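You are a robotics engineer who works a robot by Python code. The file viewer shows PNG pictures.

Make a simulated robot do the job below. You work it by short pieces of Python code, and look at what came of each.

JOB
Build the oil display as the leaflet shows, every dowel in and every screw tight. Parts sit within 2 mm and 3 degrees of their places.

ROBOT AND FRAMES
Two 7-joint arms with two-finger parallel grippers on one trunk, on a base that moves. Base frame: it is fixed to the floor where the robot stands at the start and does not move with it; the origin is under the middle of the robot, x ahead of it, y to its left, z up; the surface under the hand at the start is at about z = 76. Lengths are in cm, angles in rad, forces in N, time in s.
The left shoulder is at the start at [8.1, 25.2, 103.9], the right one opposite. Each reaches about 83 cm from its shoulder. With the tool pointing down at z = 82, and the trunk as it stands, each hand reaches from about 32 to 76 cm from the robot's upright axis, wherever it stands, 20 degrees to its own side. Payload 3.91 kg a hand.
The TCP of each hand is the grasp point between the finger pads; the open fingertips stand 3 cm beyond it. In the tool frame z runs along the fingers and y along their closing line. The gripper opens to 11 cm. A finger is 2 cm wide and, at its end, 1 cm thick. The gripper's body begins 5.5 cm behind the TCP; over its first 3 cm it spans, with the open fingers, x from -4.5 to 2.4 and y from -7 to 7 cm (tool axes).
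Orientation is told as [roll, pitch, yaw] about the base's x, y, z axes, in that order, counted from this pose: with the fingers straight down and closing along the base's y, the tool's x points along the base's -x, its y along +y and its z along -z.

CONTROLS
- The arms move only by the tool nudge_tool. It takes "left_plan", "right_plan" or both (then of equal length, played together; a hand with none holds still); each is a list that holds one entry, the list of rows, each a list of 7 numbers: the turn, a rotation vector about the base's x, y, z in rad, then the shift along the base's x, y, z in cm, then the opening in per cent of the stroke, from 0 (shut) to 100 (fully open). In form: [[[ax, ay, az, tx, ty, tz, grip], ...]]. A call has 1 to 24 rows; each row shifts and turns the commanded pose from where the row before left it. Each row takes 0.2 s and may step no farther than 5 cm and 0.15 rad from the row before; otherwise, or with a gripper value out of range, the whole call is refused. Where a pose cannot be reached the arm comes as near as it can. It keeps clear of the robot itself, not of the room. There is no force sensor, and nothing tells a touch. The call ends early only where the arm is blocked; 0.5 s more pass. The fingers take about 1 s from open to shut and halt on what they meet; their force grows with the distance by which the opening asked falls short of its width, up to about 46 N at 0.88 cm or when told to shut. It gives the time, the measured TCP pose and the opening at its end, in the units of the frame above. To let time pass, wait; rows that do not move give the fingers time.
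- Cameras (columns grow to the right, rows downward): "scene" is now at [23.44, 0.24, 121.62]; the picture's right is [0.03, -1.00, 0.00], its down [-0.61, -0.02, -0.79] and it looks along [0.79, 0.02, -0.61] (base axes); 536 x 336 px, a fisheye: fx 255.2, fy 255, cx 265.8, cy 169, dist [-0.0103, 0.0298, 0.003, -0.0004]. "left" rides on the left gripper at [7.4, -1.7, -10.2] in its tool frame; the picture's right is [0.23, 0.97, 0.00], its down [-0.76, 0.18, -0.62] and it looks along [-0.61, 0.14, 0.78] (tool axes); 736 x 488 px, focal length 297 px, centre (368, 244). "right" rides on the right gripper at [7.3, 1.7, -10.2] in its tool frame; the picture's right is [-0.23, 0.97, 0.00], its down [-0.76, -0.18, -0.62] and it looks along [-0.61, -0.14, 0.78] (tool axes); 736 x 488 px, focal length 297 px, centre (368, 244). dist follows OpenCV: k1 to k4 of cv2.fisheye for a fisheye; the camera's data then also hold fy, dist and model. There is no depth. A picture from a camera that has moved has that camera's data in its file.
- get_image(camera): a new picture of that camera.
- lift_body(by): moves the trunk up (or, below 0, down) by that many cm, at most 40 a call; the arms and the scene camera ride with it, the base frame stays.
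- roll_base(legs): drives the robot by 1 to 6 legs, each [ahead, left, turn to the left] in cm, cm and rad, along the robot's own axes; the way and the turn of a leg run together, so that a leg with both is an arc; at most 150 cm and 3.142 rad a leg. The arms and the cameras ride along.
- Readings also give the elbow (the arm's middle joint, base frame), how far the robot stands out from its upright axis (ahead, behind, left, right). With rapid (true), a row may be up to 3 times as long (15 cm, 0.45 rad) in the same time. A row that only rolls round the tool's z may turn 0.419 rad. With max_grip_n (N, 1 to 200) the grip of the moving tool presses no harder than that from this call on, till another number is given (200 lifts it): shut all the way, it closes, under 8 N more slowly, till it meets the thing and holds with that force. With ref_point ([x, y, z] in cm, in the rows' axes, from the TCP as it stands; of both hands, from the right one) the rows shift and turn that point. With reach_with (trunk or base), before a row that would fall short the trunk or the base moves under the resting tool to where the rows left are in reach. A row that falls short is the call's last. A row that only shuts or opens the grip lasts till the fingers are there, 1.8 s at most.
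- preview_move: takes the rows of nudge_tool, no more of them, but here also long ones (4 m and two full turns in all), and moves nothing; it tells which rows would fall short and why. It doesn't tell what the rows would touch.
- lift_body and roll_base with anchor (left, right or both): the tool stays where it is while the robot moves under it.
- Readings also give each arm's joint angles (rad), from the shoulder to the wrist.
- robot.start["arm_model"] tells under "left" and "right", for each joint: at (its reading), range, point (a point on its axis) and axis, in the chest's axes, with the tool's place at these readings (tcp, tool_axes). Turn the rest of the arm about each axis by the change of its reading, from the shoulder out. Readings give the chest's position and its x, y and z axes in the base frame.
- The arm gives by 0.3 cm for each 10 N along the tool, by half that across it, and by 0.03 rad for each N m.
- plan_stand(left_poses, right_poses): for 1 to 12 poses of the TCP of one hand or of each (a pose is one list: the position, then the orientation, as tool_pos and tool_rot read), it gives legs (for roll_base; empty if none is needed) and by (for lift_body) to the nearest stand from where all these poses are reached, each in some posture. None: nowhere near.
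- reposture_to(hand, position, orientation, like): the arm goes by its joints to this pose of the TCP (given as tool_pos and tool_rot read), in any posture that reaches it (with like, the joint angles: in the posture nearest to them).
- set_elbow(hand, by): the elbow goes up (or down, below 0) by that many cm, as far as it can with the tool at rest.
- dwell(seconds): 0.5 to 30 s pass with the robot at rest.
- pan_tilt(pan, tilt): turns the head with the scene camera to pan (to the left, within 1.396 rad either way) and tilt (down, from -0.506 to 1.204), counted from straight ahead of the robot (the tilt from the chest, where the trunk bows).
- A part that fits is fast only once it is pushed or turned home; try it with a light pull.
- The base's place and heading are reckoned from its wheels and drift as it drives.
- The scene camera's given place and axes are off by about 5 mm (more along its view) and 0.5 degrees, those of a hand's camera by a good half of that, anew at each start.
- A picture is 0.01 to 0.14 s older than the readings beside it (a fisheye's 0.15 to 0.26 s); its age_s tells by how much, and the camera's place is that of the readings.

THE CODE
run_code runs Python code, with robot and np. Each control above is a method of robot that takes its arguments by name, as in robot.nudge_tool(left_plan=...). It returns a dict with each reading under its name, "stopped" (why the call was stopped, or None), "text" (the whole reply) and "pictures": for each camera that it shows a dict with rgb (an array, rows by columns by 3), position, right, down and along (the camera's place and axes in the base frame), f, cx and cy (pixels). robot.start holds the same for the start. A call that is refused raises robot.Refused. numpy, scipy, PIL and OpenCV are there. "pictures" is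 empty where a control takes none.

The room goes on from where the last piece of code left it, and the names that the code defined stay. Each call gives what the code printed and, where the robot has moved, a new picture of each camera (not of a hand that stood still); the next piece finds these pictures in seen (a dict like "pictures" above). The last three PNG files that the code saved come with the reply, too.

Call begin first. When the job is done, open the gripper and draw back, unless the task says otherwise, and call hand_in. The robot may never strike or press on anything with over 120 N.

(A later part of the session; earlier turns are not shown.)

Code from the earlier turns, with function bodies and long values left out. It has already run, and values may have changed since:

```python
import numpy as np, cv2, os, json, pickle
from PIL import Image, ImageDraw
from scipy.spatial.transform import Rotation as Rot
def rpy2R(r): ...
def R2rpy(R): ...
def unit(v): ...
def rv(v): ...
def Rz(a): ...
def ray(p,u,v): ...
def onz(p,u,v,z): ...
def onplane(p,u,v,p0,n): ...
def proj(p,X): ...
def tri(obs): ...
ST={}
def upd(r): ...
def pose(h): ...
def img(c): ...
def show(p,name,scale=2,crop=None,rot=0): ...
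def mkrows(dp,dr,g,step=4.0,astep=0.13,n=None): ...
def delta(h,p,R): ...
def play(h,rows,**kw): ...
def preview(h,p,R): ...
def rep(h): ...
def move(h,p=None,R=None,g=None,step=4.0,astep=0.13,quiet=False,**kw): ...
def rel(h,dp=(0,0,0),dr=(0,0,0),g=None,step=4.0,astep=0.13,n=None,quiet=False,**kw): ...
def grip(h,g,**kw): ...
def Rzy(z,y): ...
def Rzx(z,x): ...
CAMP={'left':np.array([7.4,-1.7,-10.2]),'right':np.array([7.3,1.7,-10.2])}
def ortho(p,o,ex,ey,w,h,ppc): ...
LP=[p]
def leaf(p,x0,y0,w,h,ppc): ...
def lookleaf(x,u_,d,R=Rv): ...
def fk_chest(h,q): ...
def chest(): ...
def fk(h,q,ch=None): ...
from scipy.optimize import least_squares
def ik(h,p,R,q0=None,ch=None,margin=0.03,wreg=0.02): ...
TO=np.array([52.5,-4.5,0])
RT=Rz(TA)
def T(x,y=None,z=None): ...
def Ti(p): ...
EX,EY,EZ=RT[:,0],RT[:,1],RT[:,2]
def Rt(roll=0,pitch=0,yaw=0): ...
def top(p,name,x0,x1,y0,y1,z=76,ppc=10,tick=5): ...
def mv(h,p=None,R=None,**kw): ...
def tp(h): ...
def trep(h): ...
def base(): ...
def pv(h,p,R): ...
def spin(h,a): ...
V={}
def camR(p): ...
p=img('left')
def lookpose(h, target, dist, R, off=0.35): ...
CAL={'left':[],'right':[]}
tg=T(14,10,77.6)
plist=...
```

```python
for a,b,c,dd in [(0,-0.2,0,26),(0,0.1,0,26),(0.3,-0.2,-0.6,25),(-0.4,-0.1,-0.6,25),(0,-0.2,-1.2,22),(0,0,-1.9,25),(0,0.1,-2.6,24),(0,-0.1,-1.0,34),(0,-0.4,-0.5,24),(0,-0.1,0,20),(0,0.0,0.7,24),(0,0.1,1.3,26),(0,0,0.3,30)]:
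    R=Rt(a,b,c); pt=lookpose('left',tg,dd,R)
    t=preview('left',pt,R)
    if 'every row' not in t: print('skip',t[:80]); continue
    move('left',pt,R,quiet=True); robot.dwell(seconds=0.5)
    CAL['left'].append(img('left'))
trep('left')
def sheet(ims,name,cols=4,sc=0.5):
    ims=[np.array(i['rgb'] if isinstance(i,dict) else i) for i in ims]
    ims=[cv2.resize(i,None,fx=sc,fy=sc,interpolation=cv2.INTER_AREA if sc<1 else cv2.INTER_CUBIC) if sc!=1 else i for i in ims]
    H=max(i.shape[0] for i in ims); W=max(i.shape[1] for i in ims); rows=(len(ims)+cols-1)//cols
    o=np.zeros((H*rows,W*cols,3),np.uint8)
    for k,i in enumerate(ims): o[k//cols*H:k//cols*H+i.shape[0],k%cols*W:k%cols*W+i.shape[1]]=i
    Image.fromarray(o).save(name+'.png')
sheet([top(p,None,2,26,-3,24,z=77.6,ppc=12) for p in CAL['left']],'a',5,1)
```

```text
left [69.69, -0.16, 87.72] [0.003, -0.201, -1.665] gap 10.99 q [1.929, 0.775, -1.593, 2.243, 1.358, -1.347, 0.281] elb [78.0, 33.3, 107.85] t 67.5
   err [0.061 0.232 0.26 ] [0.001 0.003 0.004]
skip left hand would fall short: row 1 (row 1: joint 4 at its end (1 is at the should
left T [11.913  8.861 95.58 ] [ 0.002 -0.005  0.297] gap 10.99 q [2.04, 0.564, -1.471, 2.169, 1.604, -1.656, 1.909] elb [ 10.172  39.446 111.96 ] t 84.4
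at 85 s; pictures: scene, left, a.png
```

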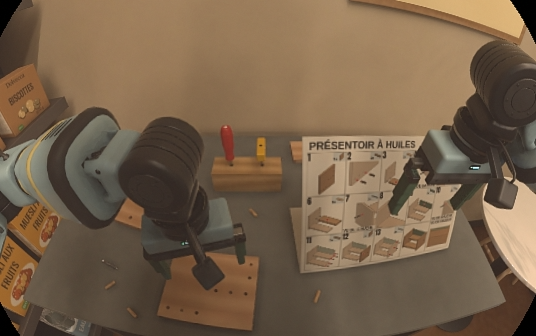

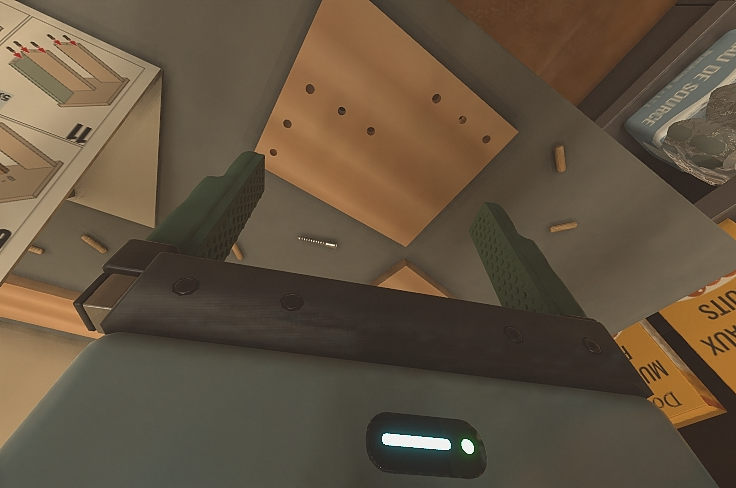

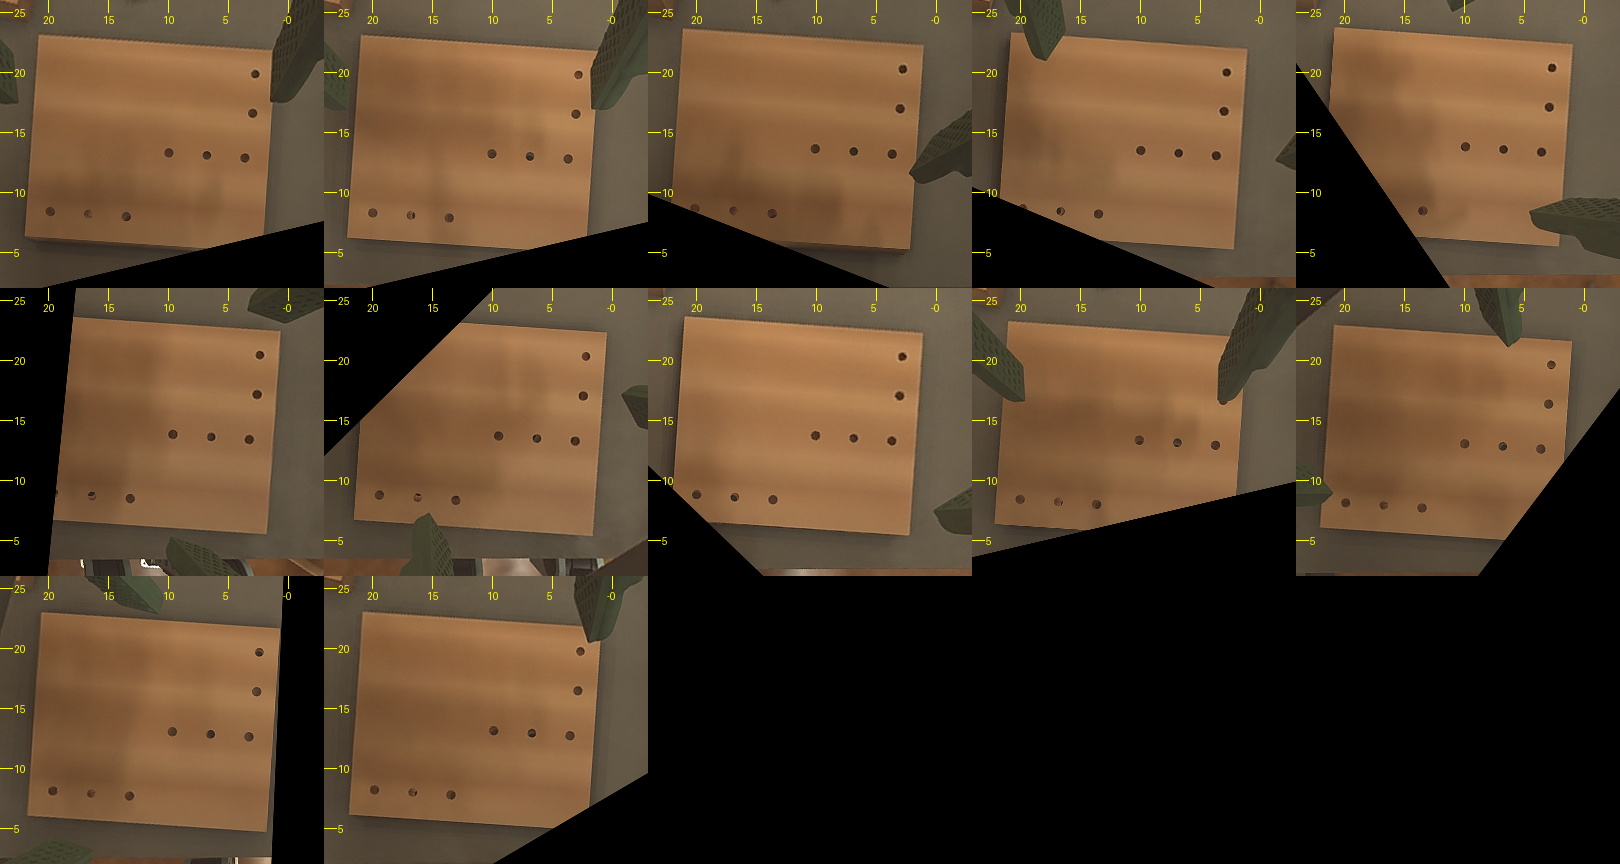

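```python
mv('left',[20,40,104],Rt(0,-0.2,0)); trep('left')
mv('right',[14,0,102],Rt(0,-0.1,0)); trep('right')
for a,b,c,dd in [(0,-0.05,0,30),(0,0.1,0,26),(-0.3,-0.2,0.6,25),(0.3,-0.1,0.6,25),(0,-0.2,1.2,24),(0,0,1.9,25),(0,0.1,2.6,24),(0,-0.1,1.0,34),(0,-0.3,0.5,24),(0,-0.1,0,21),(0,0.0,-0.7,24),(0,0.1,-1.3,26),(0,0,-0.3,30)]:
    R=Rt(a,b,c); pt=lookpose('right',tg,dd,R)
    t=preview('right',pt,R)
    if 'every row' not in t: print('skip',t[:80]); continue
    move('right',pt,R,quiet=True); robot.dwell(seconds=0.5)
    CAL['right'].append(img('right'))
trep('right')
sheet([top(p,None,2,26,-3,24,z=77.6,ppc=12) for p in CAL['right']],'a',5,1)
```

```text
left T [ 20.065  39.735 104.08 ] [ 0.    -0.199  0.003] gap 10.99 q [2.126, 1.321, -1.318, 1.967, 1.588, -1.7, 0.656] elb [ -8.448  55.747 113.88 ] t 87.3
right T [ 14.025   0.085 102.28 ] [-0.002 -0.101 -0.003] gap 10.99 q [2.197, 0.218, -1.44, 1.892, 1.649, -1.693, 1.677] elb [ 12.438 -30.657 117.25 ] t 89.4
right [65.22, -2.07, 89.08] [0.004, -0.299, 0.038] gap 10.99 q [2.063, 0.035, -1.721, 1.967, 1.213, -1.395, 1.478] elb [53.36, -32.28, 111.66] t 107.4
   err [0.111 0.187 0.242] [-0.004 -0.001  0.   ]
right T [11.875 11.321 95.55 ] [-0.002 -0.001 -0.291] gap 10.99 q [2.061, -0.113, -1.496, 1.59, 1.573, -1.649, 1.988] elb [ 12.73  -19.526 112.33 ] t 115.7
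at 116 s; pictures: scene, right, left, a.png
```

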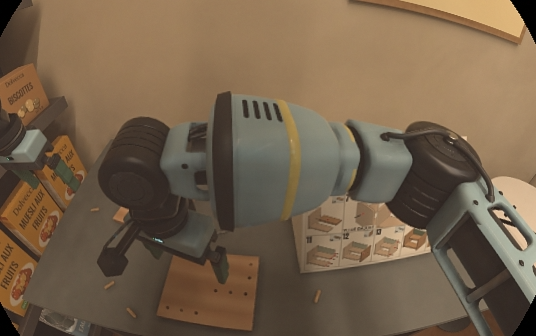

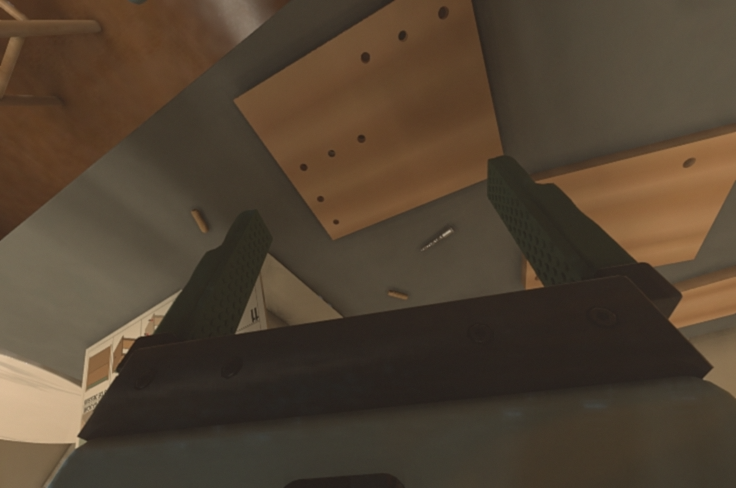

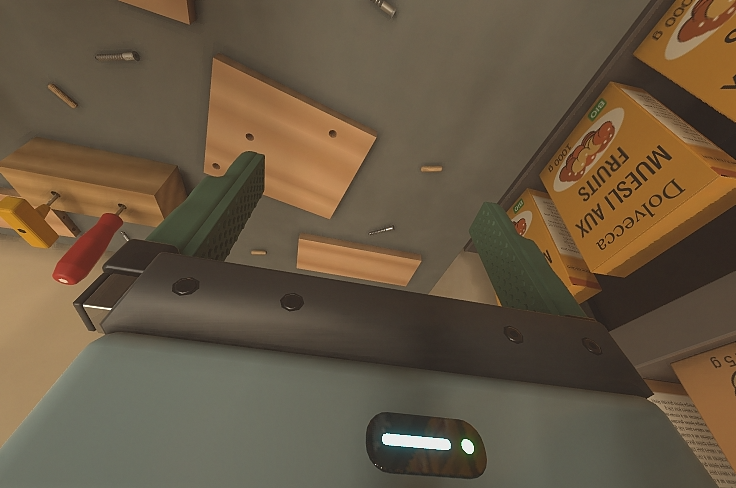

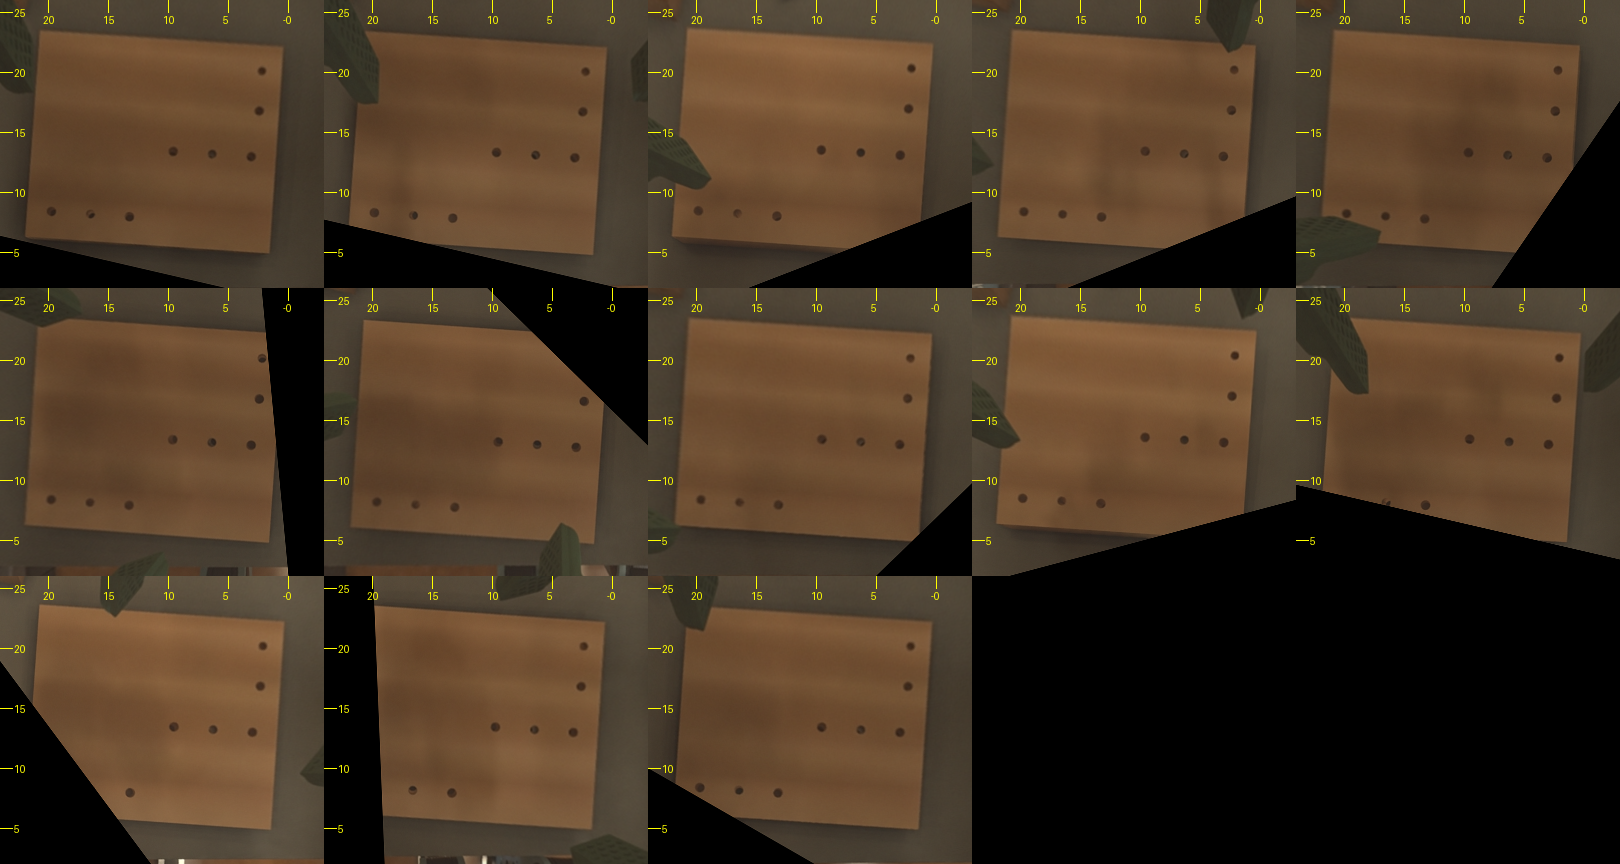

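```python
h5=r'''
from scipy import ndimage as ndi
def camR(p): return np.stack([p['right'],p['down'],p['along']],1)
def find_hole(p,c,n=(0,0,1),r=0.4,search=0.8,ppc=40,dbg=None):
    n=unit(n); e1=unit(np.cross(n,EX if abs(n@EX)<0.9 else EY)); e2=np.cross(n,e1)
    w=2*(search+r+0.35); o=np.array(c)-e1*w/2-e2*w/2
    uv=proj(p,np.array(c))
    if not(6<uv[0]<730 and 6<uv[1]<482): return None
    a=ortho(p,o,e1,e2,w,w,ppc).astype(np.float32)
    g=np.log(a[...,0]+a[...,1]*0.5+8)
    k=int((r+0.2)*ppc); yy,xx=np.mgrid[-k:k+1,-k:k+1]; rr=np.hypot(xx,yy)/ppc
    out=((rr>r+0.04)&(rr<r+0.18)).astype(np.float32); inn=((rr<r-0.04)&(rr>r-0.2)).astype(np.float32)
    sc=cv2.filter2D(g,-1,out/out.sum()-inn/inn.sum())
    m=int((r+0.35)*ppc); s2=sc[m:-m,m:-m]; iy,ix=np.unravel_index(s2.argmax(),s2.shape); cx,cy=ix+m+0.,iy+m+0.
    best=s2.max()
    gs=ndi.gaussian_filter(a[...,0]+a[...,1]*0.5,1.0)
    ang=np.linspace(0,2*np.pi,48,endpoint=False)
    for it in range(2):
        rs=np.arange((r-0.15)*ppc,(r+0.15)*ppc,0.25)
        pr=ndi.map_coordinates(gs,[cy+np.outer(np.sin(ang),rs),cx+np.outer(np.cos(ang),rs)],order=1)
        dg=np.clip(np.gradient(pr,axis=1),0,None)**3; re=(dg*rs).sum(1)/(dg.sum(1)+1e-9)
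        px=cx+re*np.cos(ang); py=cy+re*np.sin(ang)
        f=least_squares(lambda x:np.hypot(px-x[0],py-x[1])-x[2],[cx,cy,r*ppc],loss='soft_l1',f_scale=0.6)
        cx,cy,rad=f.x
    X=o+e1*(cx+.5)/ppc+e2*(cy+.5)/ppc
    if dbg is not None:
        b=np.clip(a*1.3,0,255).astype(np.uint8).copy(); cv2.circle(b,(int(cx*16),int(cy*16)),int((rad+6)*16),(0,255,0),1,cv2.LINE_AA,4); dbg.append(b)
    return dict(X=X,uv=proj(p,X),r=rad/ppc,score=float(best),rms=float(np.sqrt(np.mean(f.fun**2))/ppc),dark=float((a.sum(2)==0).mean()))
'''
open('h5.py','w').write(h5); exec(h5)
HA0=[(8.4,19.8),(8.2,16.55),(8.0,13.3),(13.45,9.7),(13.25,6.4),(13.05,3.15),(16.8,2.45),(20.1,2.2)]
OBS=[]
for h in CAL:
    for i,p in enumerate(CAL[h]):
        for j,(x,y) in enumerate(HA0):
            d=find_hole(p,T(x,y,77.6))
            if d and d['score']>0.2 and d['rms']<0.03 and d['dark']<0.15 and abs(d['r']-0.4)<0.06: OBS.append((h,i,j,d['uv'],d['r']))
print(len(OBS),[np.round(np.mean([o[4] for o in OBS if o[2]==j]),3) for j in range(8)])
NOM={}
for h in CAL:
    ps=CAL[h]+[p for p in list(V.values())+LP if np.sign((p['tR'].T@(p['position']-p['tp']))[1])==(1 if h=='right' else -1)]
    tt=np.array([p['tR'].T@(p['position']-p['tp']) for p in ps]); rr=Rot.from_matrix([p['tR'].T@camR(p) for p in ps])
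    NOM[h]=(tt.mean(0),rr.mean().as_matrix()); print(h,len(ps),tt.mean(0),tt.std(0),(rr*rr.mean().inv()).as_rotvec().std(0).round(4))
def campose(p,h,mode):
    if mode=='cam': return np.array(p['position']),Rot.from_matrix(camR(p)).as_matrix()
    return p['tp']+p['tR']@NOM[h][0],p['tR']@NOM[h][1]
def resid(x,mode):
    out=[]
    for h,i,j,uv,_ in OBS:
        o=0 if h=='left' else 6; c,Rc=campose(CAL[h][i],h,mode)
        c=c+Rc@x[o:o+3]; Rc=Rc@rv(x[o+3:o+6])
        q=Rc.T@(x[12+3*j:15+3*j]-c); out+=[296.9*q[0]/q[2]+368-uv[0],296.9*q[1]/q[2]+244-uv[1]]
    return np.array(out)
x0=np.r_[np.zeros(12),np.array([T(x,y,77.6) for x,y in HA0]).ravel()]
SOL={}
for mode in ('cam','tool'):
    f=least_squares(resid,x0,args=(mode,),loss='soft_l1',f_scale=0.5); SOL[mode]=f.x
    print(mode,np.sqrt(np.mean(f.fun**2)),np.median(abs(f.fun)),f.x[:12].round(4)); print(Ti(f.x[12:].reshape(-1,3)))
```

```text
177 [np.float64(0.378), np.float64(0.352), np.float64(0.384), np.float64(0.384), np.float64(0.354), np.float64(0.382), np.float64(0.378), np.float64(0.349)]
left 15 [  7.432  -1.707 -10.46 ] [0.07  0.094 0.091] [0.002 0.002 0.003]
right 22 [  7.408   1.744 -10.257] [0.101 0.113 0.09 ] [0.002 0.002 0.002]
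cam 0.8426369079116655 0.5005396381851313 [-0.535  0.015 -0.328 -0.007 -0.004  0.022 -0.135 -0.231  0.256 -0.007 -0.002  0.023]
[[ 8.617 19.731 77.804]
 [ 8.343 16.523 77.786]
 [ 8.064 13.306 77.765]
 [13.368  9.61  77.766]
 [13.079  6.413 77.754]
 [12.798  3.214 77.734]
 [16.548  2.473 77.74 ]
 [19.882  2.18  77.666]]
tool 0.696357554553808 0.37712110446011593 [-0.327  0.22  -0.582 -0.004 -0.    -0.011 -0.079  0.032  0.007 -0.     0.005 -0.009]
[[ 8.283 19.696 77.638]
 [ 8.097 16.406 77.689]
 [ 7.914 13.149 77.694]
 [13.418  9.568 77.722]
 [13.228  6.316 77.73 ]
 [13.041  3.061 77.737]
 [16.875  2.429 77.728]
 [20.221  2.238 77.752]]
at 116 s; pictures: none, as the robot has not moved
```

```python
HB0=[(31.7,36.6),(34.9,25.9),(40.9,20.8)]
for h in CAL:
    for i,p in enumerate(CAL[h]):
        for j,(x,y) in enumerate(HB0):
            d=find_hole(p,T(x,y,77.6),r=0.5,search=1.2)
            if d and d['score']>0.2 and d['rms']<0.06 and d['dark']<0.15 and abs(d['r']-0.48)<0.08: OBS.append((h,i,8+j,d['uv'],d['r'])); print(h,i,j,Ti(d['X']),round(d['r'],2),round(d['rms'],3))
IM=[(h,i) for h in CAL for i in range(len(CAL[h]))]; IDX={k:n for n,k in enumerate(IM)}
NP_=11
def unpack(x): return x[:12],x[12:12+2*NP_].reshape(-1,2),x[12+2*NP_],x[13+2*NP_:].reshape(-1,6)
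BASEP={k:(campose(CAL[k[0]][k[1]],k[0],'cam'),campose(CAL[k[0]][k[1]],k[0],'tool')) for k in IM}
oi=np.array([IDX[(o[0],o[1])] for o in OBS]); oj=np.array([o[2] for o in OBS]); ouv=np.array([o[3] for o in OBS])
def res2(x,w=0.5,full=False):
    m,P,z,D=unpack(x); cs=[];Rs=[]
    for n,k in enumerate(IM):
        (c1,R1),(c2,R2)=BASEP[k]; o=0 if k[0]=='left' else 6
        c=w*c1+(1-w)*c2+D[n,:3]; Rc=rv(D[n,3:]+w*Rot.from_matrix(R1@R2.T).as_rotvec())@R2
        cs.append(c+Rc@m[o:o+3]); Rs.append(Rc@rv(m[o+3:o+6]))
    cs=np.array(cs);Rs=np.array(Rs); X=np.c_[P,np.full(NP_,z)]
    q=np.einsum('nij,ni->nj',Rs[oi],X[oj]-cs[oi]); e=296.9*q[:,:2]/q[:,2:]+[368,244]-ouv
    if full: return e
    return np.r_[e.ravel()/0.15,(D[:,:3]/0.06).ravel(),(D[:,3:]/0.0015).ravel(),m[[0,1,2,6,7,8]]/0.3,m[[3,4,5,9,10,11]]/0.006]
x0=np.r_[np.zeros(12),np.array([T(x,y,77.6)[:2] for x,y in HA0+HB0]).ravel(),77.6,np.zeros(6*len(IM))]
for w in (0,0.5,1):
    f=least_squares(res2,x0,args=(w,),loss='soft_l1',f_scale=2,x_scale='jac',max_nfev=30); SOL[w]=f.x
    m,P,z,D=unpack(f.x); print(w,round(f.cost,1),'px',res2(f.x,w,True).std().round(3),m.round(4),z.round(3),'D',D.std(0).round(4))
print(Ti(np.c_[P,np.zeros(11)]))
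```

```text
left 0 1 [34.35  25.777 77.6  ] 0.52 0.015
left 2 0 [31.847 36.961 77.6  ] 0.54 0.018
left 2 1 [35.063 26.222 77.6  ] 0.52 0.02
left 4 2 [41.224 20.761 77.6  ] 0.53 0.017
left 7 0 [31.8   36.663 77.6  ] 0.54 0.007
left 7 1 [34.999 26.039 77.6  ] 0.53 0.016
left 7 2 [41.031 20.923 77.6  ] 0.52 0.018
right 0 1 [34.869 25.757 77.6  ] 0.5 0.009
right 1 0 [31.624 36.646 77.6  ] 0.52 0.011
right 5 1 [35.28  25.983 77.6  ] 0.52 0.01
right 5 2 [41.542 20.748 77.6  ] 0.53 0.016
right 7 1 [34.965 25.64  77.6  ] 0.49 0.007
right 8 1 [35.09  25.742 77.6  ] 0.5 0.009
right 9 0 [31.8   36.694 77.6  ] 0.53 0.01
right 10 1 [35.185 25.883 77.6  ] 0.53 0.008
right 10 2 [41.304 20.633 77.6  ] 0.52 0.019
right 12 0 [31.738 36.649 77.6  ] 0.52 0.01
0 97.3 px 0.064 [-0.31   0.109 -0.339 -0.003 -0.003 -0.    -0.076 -0.113  0.191 -0.003  0.002  0.004] 77.616 D [0.042 0.051 0.07  0.001 0.001 0.002]
0.5 39.2 px 0.043 [-0.339  0.112 -0.254 -0.003 -0.004  0.001 -0.109 -0.264  0.3   -0.007  0.002  0.005] 77.71 D [0.029 0.028 0.034 0.001 0.001 0.001]
1 51.6 px 0.043 [-0.341  0.082 -0.212 -0.003 -0.004  0.002 -0.078 -0.284  0.342 -0.008  0.002  0.005] 77.76 D [0.059 0.046 0.05  0.001 0.001 0.001]
[[ 8.478 19.575  0.   ]
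 [ 8.252 16.384  0.   ]
 [ 8.023 13.191  0.   ]
 [13.378  9.6    0.   ]
 [13.146  6.41   0.   ]
 [12.919  3.22   0.   ]
 [16.676  2.548  0.   ]
 [19.969  2.31   0.   ]
 [31.606 36.24   0.   ]
 [34.814 25.582  0.   ]
 [40.875 20.425  0.   ]]
at 116 s; pictures: none, as the robot has not moved
```

```python
m=SOL[0.5][:12]
MOUNT={h:(NOM[h][0]+NOM[h][1]@m[o:o+3],NOM[h][1]@rv(m[o+3:o+6])) for h,o in (('left',0),('right',6))}
print(MOUNT)
HA=np.c_[unpack(SOL[0.5])[1],np.full(11,unpack(SOL[0.5])[2])]
h6=r'''
def setcam(p,h,tp_,tR_):
    p['tp'],p['tR']=tp_,tR_; p['h']=h
    p['position']=tp_+tR_@MOUNT[h][0]; Rc=tR_@MOUNT[h][1]
    p['right'],p['down'],p['along']=Rc.T; return p
def fix(p,h):
    p=dict(p); p['raw']=(np.array(p['position']),camR(p),p['tp'],p['tR'])
    R1=Rot.from_matrix(camR(p)).as_matrix()@NOM[h][1].T; R2=p['tR']
    R=rv(0.5*Rot.from_matrix(R1@R2.T).as_rotvec())@R2
    t=0.5*(np.array(p['position'])-R@NOM[h][0]+p['tp'])
    return setcam(p,h,t,R)
def img(c):
    r=robot.get_image(camera=c); upd(r); p=r['pictures'][c]
    if c=='scene': return p
    p['tp'],p['tR']=pose(c); p['q']=ST[c+'_joint angles']; p['gap']=ST[c+'_finger_gap']
    return fix(p,c)
def tl(p,v): return p['tp']+np.array(v,float)@p['tR'].T
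def tli(p,X): return (np.array(X,float)-p['tp'])@p['tR']
def zoom(p,c,half=60,sc=6,lines=(),pts=(),name=None,gain=1.0,grid=False):
    c=np.array(c,float)
    if len(c)==3: c=proj(p,c)
    hx,hy=(half,half) if np.isscalar(half) else half
    x0,y0=int(c[0]-hx),int(c[1]-hy)
    M=np.array([[1/sc,0,x0+0.5/sc-0.5],[0,1/sc,y0+0.5/sc-0.5]])
    a=cv2.warpAffine(p['rgb'],M,(int(2*hx*sc),int(2*hy*sc)),flags=cv2.INTER_CUBIC|cv2.WARP_INVERSE_MAP)
    a=np.clip(a*float(gain),0,255).astype(np.uint8).copy()
    f=lambda uv:((np.atleast_2d(uv)-[x0,y0]+0.5)*sc-0.5)
    for L in lines:
        col=(0,255,0)
        if isinstance(L,tuple): L,col=L
        cv2.polylines(a,[(f(proj(p,np.array(L)))*16).astype(np.int32)],False,col,1,cv2.LINE_AA,4)
    for X in pts:
        u=f(proj(p,X) if len(X)==3 else np.array(X))[0]; cv2.drawMarker(a,(int(round(u[0])),int(round(u[1]))),(0,255,255),cv2.MARKER_CROSS,9,1)
    if grid:
        for x in range((x0//20+1)*20,int(x0+2*hx),20): u=int(f([x,y0])[0,0]); cv2.line(a,(u,0),(u,8),(255,255,0)); cv2.putText(a,str(x),(u-12,20),0,0.4,(255,255,0))
        for y in range((y0//20+1)*20,int(y0+2*hy),20): u=int(f([x0,y])[0,1]); cv2.line(a,(0,u),(8,u),(255,255,0)); cv2.putText(a,str(y),(10,u+4),0,0.4,(255,255,0))
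    if name: Image.fromarray(a).save(name+'.png')
    return a
def circ(c,n,r,k=32):
    n=unit(n); e1=unit(np.cross(n,[1,0,0] if abs(n[0])<0.9 else [0,1,0])); e2=np.cross(n,e1); a=np.linspace(0,2*np.pi,k+1)
    return np.array(c)+r*(np.outer(np.cos(a),e1)+np.outer(np.sin(a),e2))
def padlines(p,gap=None):
    g=(p['gap'] if gap is None else gap)/2
    return [tl(p,[[1,s*g,-2],[1,s*g,3],[-1,s*g,3],[-1,s*g,-2]]) for s in (1,-1)]
def sheet(ims,name,cols=4,sc=1):
    ims=[np.array(i['rgb'] if isinstance(i,dict) else i) for i in ims]
    ims=[cv2.resize(i,None,fx=sc,fy=sc,interpolation=cv2.INTER_AREA if sc<1 else cv2.INTER_CUBIC) if sc!=1 else i for i in ims]
    H=max(i.shape[0] for i in ims); W=max(i.shape[1] for i in ims); cols=min(cols,len(ims)); rows=(len(ims)+cols-1)//cols
    o=np.zeros((H*rows,W*cols,3),np.uint8)
    for k,i in enumerate(ims): o[k//cols*H:k//cols*H+i.shape[0],k%cols*W:k%cols*W+i.shape[1]]=i
    Image.fromarray(o).save(name+'.png')
'''
open('h6.py','w').write(h6); exec(h6)
pickle.dump(dict(NOM=NOM,MOUNT=MOUNT,HA=HA),open('cal.pkl','wb'))
FG={}
for h in ('left','right'):
    zs=[]
    for g in (0,20,60):
        grip(h,g); p=img(h); FG[h,g]=p
        zs.append(zoom(p,tl(p,[0,0,1]),(60,80) if g<50 else (100,80),4,padlines(p),gain=1.6,grid=True))
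    Image.fromarray(np.hstack(zs)).save('a.png' if h=='left' else 'b.png')
```

```text
{'left': (array([  7.424,  -2.054, -10.728]), array([[ 0.224, -0.76 , -0.61 ],
       [ 0.975,  0.176,  0.138],
       [ 0.002, -0.625,  0.78 ]])), 'right': (array([ 7.452,  1.642, -9.858]), array([[-0.23 , -0.756, -0.613],
       [ 0.973, -0.182, -0.141],
       [-0.005, -0.629,  0.777]]))}
left [88.2, 22.23, 104.24] [0.0, -0.199, -0.456] gap 0.0 q [2.143, 1.321, -1.328, 1.967, 1.592, -1.703, 0.656] elb [70.2, 49.22, 113.68] t 117.3
left [88.2, 22.23, 104.23] [0.0, -0.199, -0.456] gap 2.19 q [2.143, 1.321, -1.328, 1.967, 1.592, -1.703, 0.656] elb [70.2, 49.22, 113.68] t 118.1
left [88.2, 22.23, 104.23] [0.0, -0.199, -0.456] gap 6.54 q [2.143, 1.321, -1.328, 1.967, 1.592, -1.703, 0.656] elb [70.2, 49.22, 113.68] t 119.1
right [68.18, 0.33, 95.56] [-0.001, -0.001, -0.757] gap 0.01 q [2.061, -0.112, -1.494, 1.59, 1.573, -1.649, 1.991] elb [55.22, -27.65, 112.33] t 120.3
right [68.18, 0.33, 95.56] [-0.001, -0.001, -0.757] gap 2.21 q [2.061, -0.112, -1.494, 1.59, 1.573, -1.649, 1.991] elb [55.22, -27.65, 112.33] t 120.9
right [68.18, 0.33, 95.56] [-0.001, -0.001, -0.757] gap 6.61 q [2.061, -0.112, -1.494, 1.59, 1.573, -1.649, 1.991] elb [55.22, -27.65, 112.33] t 121.7
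at 122 s; pictures: scene, right, left, a.png, b.png
```

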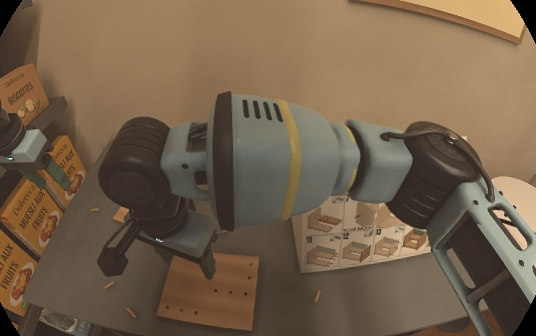

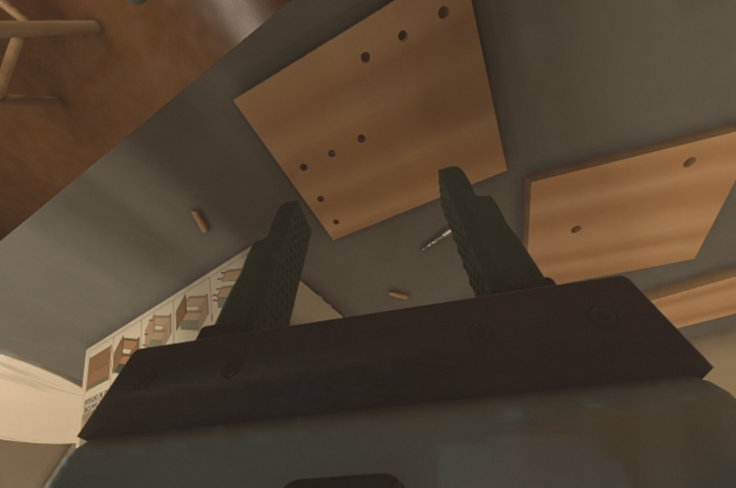

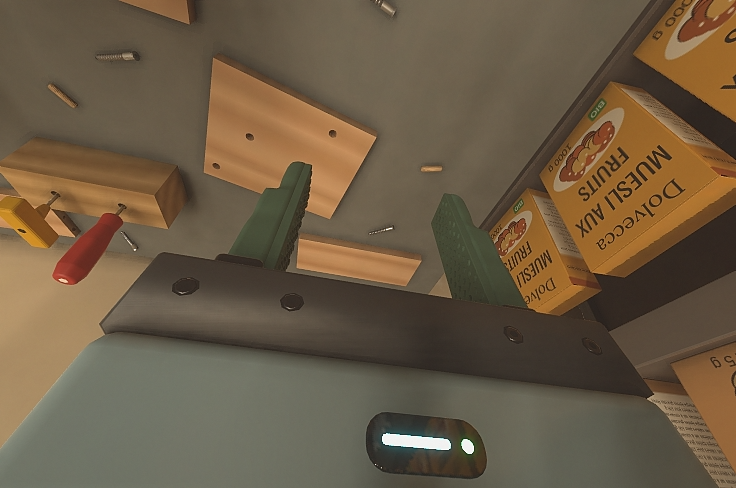

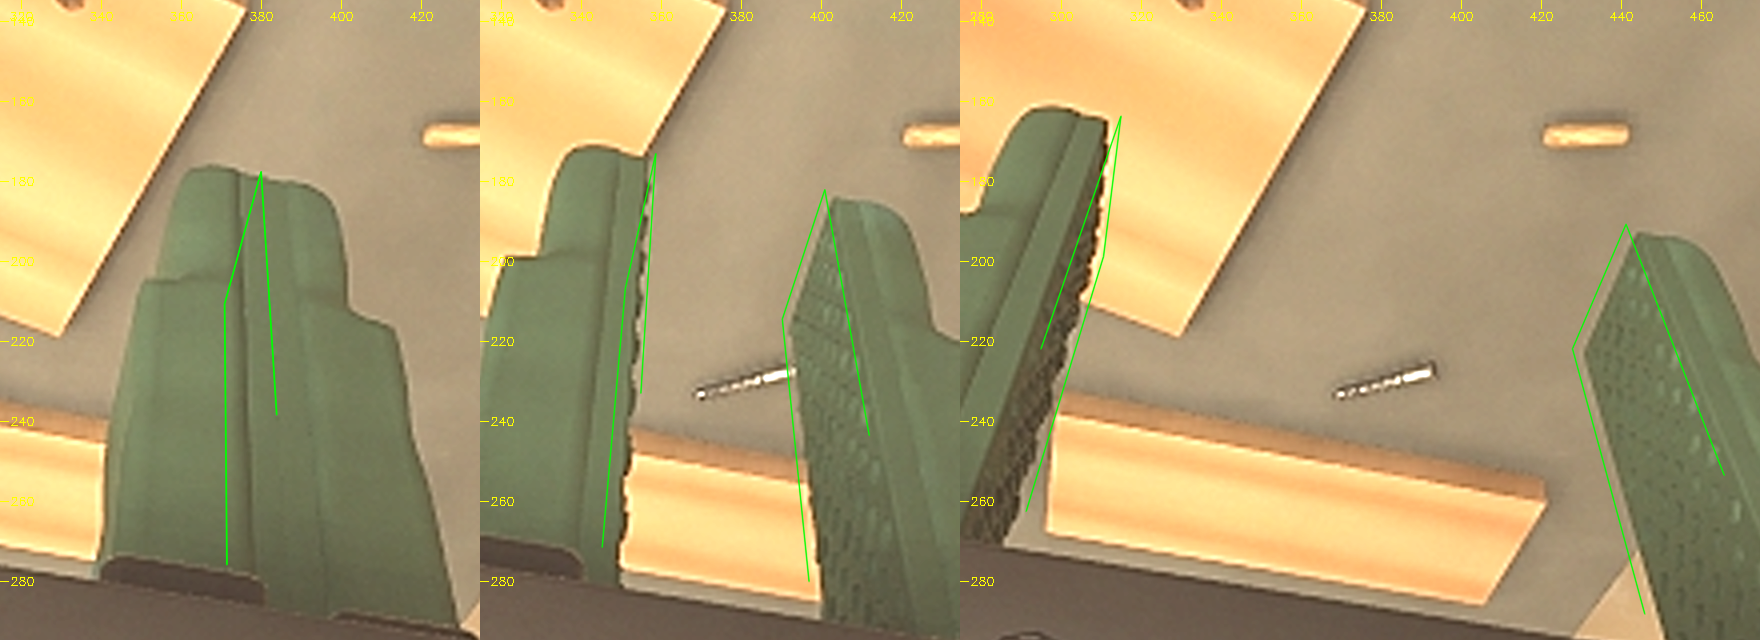

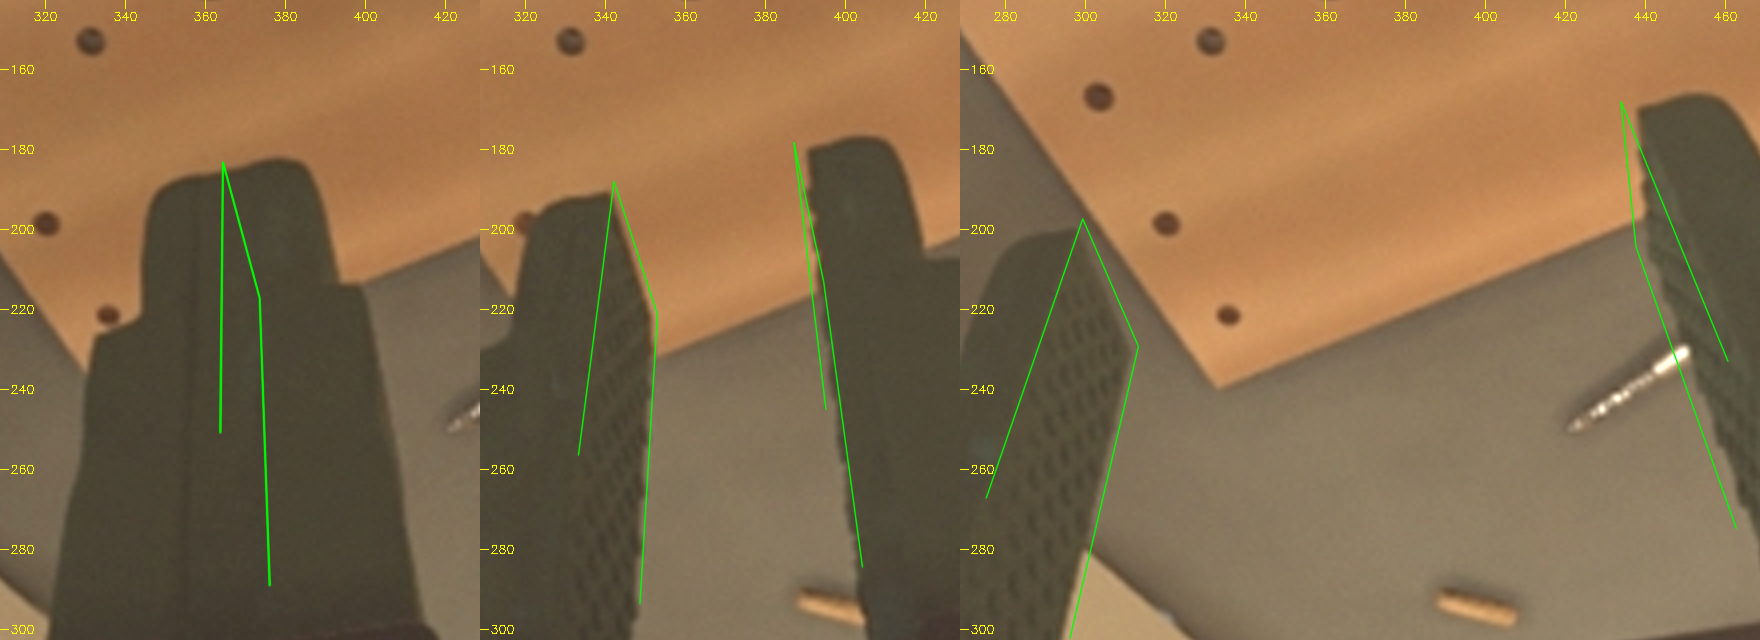

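```python
for k in list(V):
    if 'raw' not in V[k]: V[k]=fix(V[k],'left' if k[0]=='l' else 'right')
grip('right',100); grip('left',100)
mv('right',[14,-20,106],Rt(0,-0.1,0)); V['r4']=img('right')
mv('left',[22,30,100],Rt(0,0,0)); spin('left',-1.6); trep('left'); V['l4']=img('left')
R=Rzx(T(-0.35,-0.5,-0.8)-TO,T(1,1,0)-TO); print(R2rpy(RT.T@R), pv('left',[15,32,95],R))
mv('left',[15,32,95],R); trep('left'); V['l5']=img('left'); show(V['l5'],'a',1.5)
```

```text
right [68.18, 0.33, 95.56] [-0.001, -0.001, -0.757] gap 10.98 q [2.061, -0.112, -1.494, 1.59, 1.573, -1.649, 1.991] elb [55.22, -27.65, 112.33] t 122.5
left [88.2, 22.23, 104.24] [0.0, -0.199, -0.456] gap 11.0 q [2.143, 1.321, -1.328, 1.967, 1.592, -1.703, 0.656] elb [70.2, 49.22, 113.68] t 123.3
left T [21.848 30.093 99.83 ] [-0.01   0.001 -1.604] gap 11.0 q [2.028, 1.016, -1.312, 1.878, 1.628, -1.803, -0.731] elb [  0.41   50.901 111.98 ] t 127.9
[ 0.164 -0.634 -2.454] every row is in reach
left T [15.002 31.964 95.02 ] [ 0.163 -0.628 -2.445] gap 11.0 q [1.773, 1.241, -1.246, 1.801, 2.136, -1.655, -1.792] elb [ -6.08   55.047 108.49 ] t 130.1
at 130 s; pictures: scene, right, left, a.png
```

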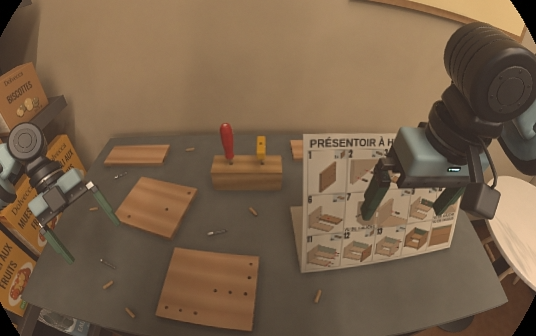

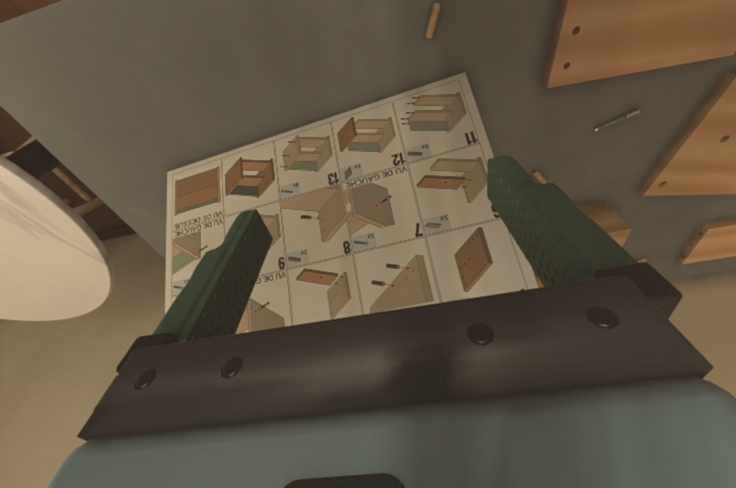

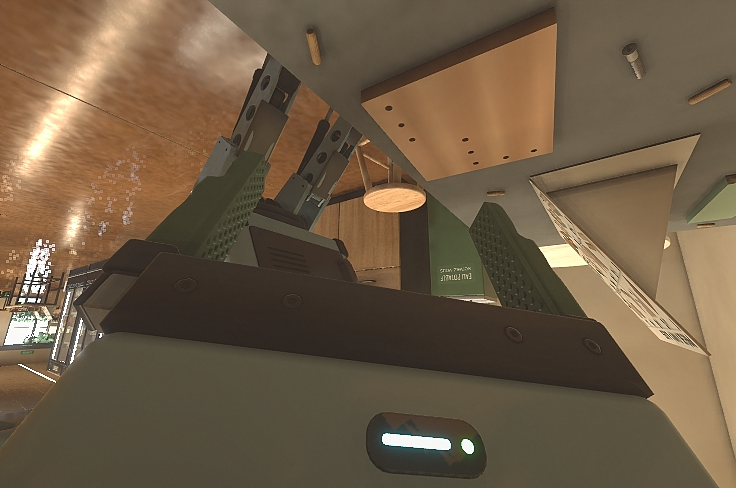

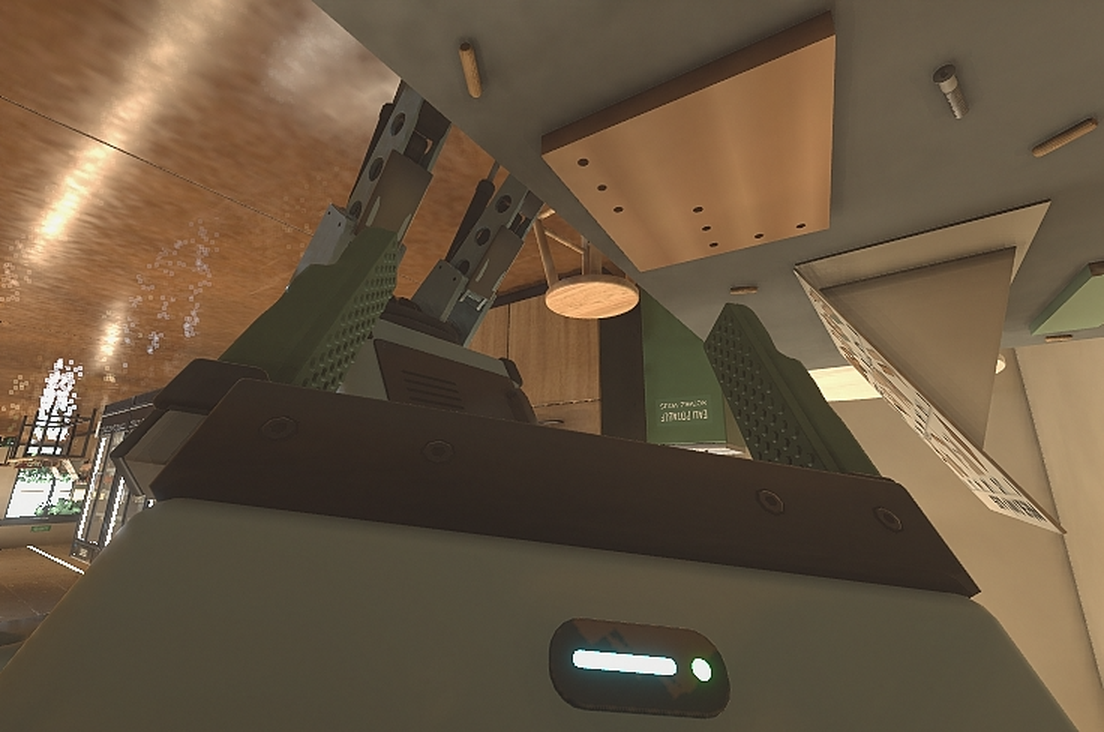

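```python
p=V['l5']
im=ortho(p,T(-60,9,125),EX,-EZ,90,110,8); I=Image.fromarray(np.clip(im*1.5,0,255).astype(np.uint8)); d=ImageDraw.Draw(I)
for x in range(-60,30,10): d.text(((x+60)*8,5),'|%d'%x,fill='yellow')
for z in range(20,125,10): d.text((5,(125-z)*8-5),'-%d'%z,fill='yellow')
I.save('a.png')
zoom(p,[632,58],25,12,name='b',gain=1.5)
def P6(p,R): return [float(v) for v in list(T(p))+list(R2rpy(R))]
for h,pp in (('right',[62,-21,79]),('right',[48,-38,79]),('right',[65,-39,79]),('left',[62,25,79]),('left',[66,0,79])):
    r=robot.plan_stand(**{h+'_poses':[P6(pp,Rt())]}); print(h,pp,r['text'])
print('leaflet TR',Ti(tri([(V['l5'],709,354),(V['r2'],634,188)])[0]))
print('leaflet TL',Ti(tri([(V['l3'],51,346),(V['r2'],169,253)])[0]))
print('red top',Ti(tri([(V['l3'],332,290),(V['r2'],-20,107)])[0]))
```

```text
right [62, -21, 79] legs: [[30.0, 0.0, 0.0], [0.0, 0.0, 0.262]]
by: 0.0
right [48, -38, 79] legs: [[22.5, 0.0, 0.0]]
by: 0.0
right [65, -39, 79] legs: [[30.0, -7.5, 0.0], [0.0, 0.0, 0.262]]
by: 0.0
left [62, 25, 79] legs: [[22.5, 0.0, 0.0], [0.0, 0.0, -0.524]]
by: 0.0
left [66, 0, 79] legs: [[30.0, -22.5, 0.0], [0.0, 0.0, -0.262]]
by: 0.0
leaflet TR [ 39.909 -45.305 106.135]
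leaflet TL [ 33.33   -7.875 102.778]
red top [46.955 10.045 94.653]
at 130 s; pictures: scene, a.png, b.png
```

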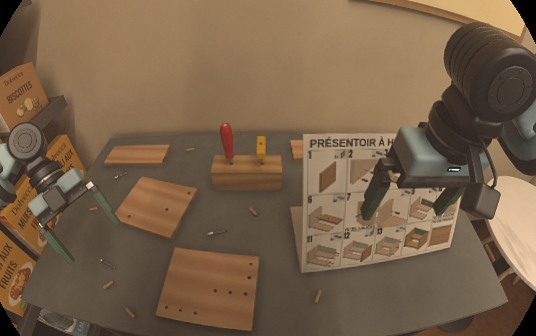

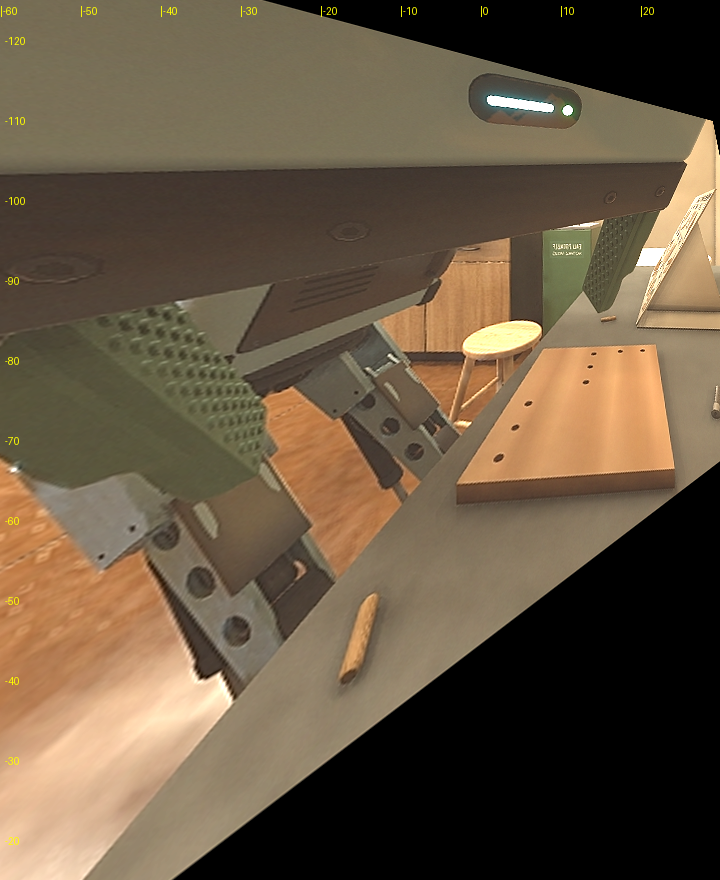

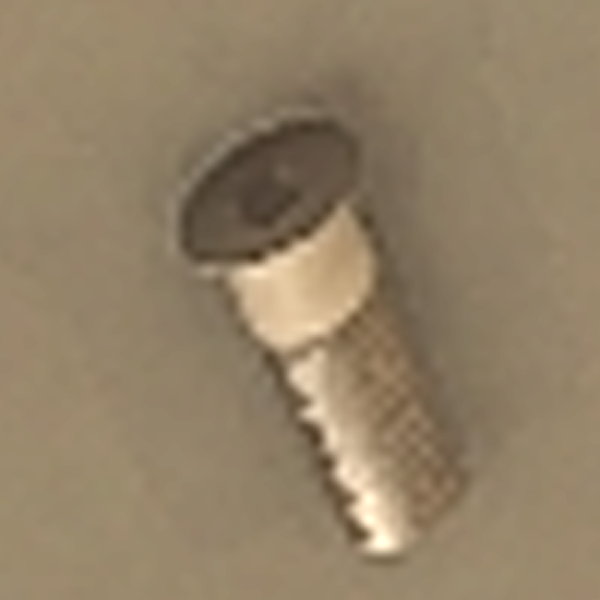

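```python
def lines_leaf(BLt,BRt,TLt,TRt): return [np.array([T(BLt),T(BRt),T(TRt),T(TLt),T(BLt)])]
p=V['r4']; b1=Ti(onz(p,465,72,76.3)); b2=Ti(onz(p,167,172,76.3)); print(b1,b2,np.linalg.norm(b1-b2))
exl=unit(T(b2)-T(b1))
for k,u,v in (('l3',51,346),('r2',169,253)): print(k,Ti(onplane(V[k],u,v,T(b1),exl)))
for k,u,v in (('l5',709,354),('r2',634,188)): print(k,Ti(onplane(V[k],u,v,T(b2),exl)))
sheet([zoom(V['l4'],[368,150],(368,150),2,grid=True)],'a'); 
sheet([zoom(V['l3'],[310,220],(100,80),4,grid=True),zoom(V['r2'],[120,100],(120,80),4,grid=True)],'b')
sheet([zoom(FG['left',0],[100,210],(100,80),4,grid=True),zoom(FG['left',0],[600,200],(130,200),2,grid=True)],'c')
```

```text
[18.394 -8.498 76.3  ] [ 21.305 -50.785  76.3  ] 42.3871022396809
l3 [ 33.093  -7.486 102.767]
r2 [ 33.136  -7.483 102.332]
l5 [ 42.932 -49.297 105.328]
r2 [ 36.068 -49.769 102.499]
at 130 s; pictures: a.png, b.png, c.png
```

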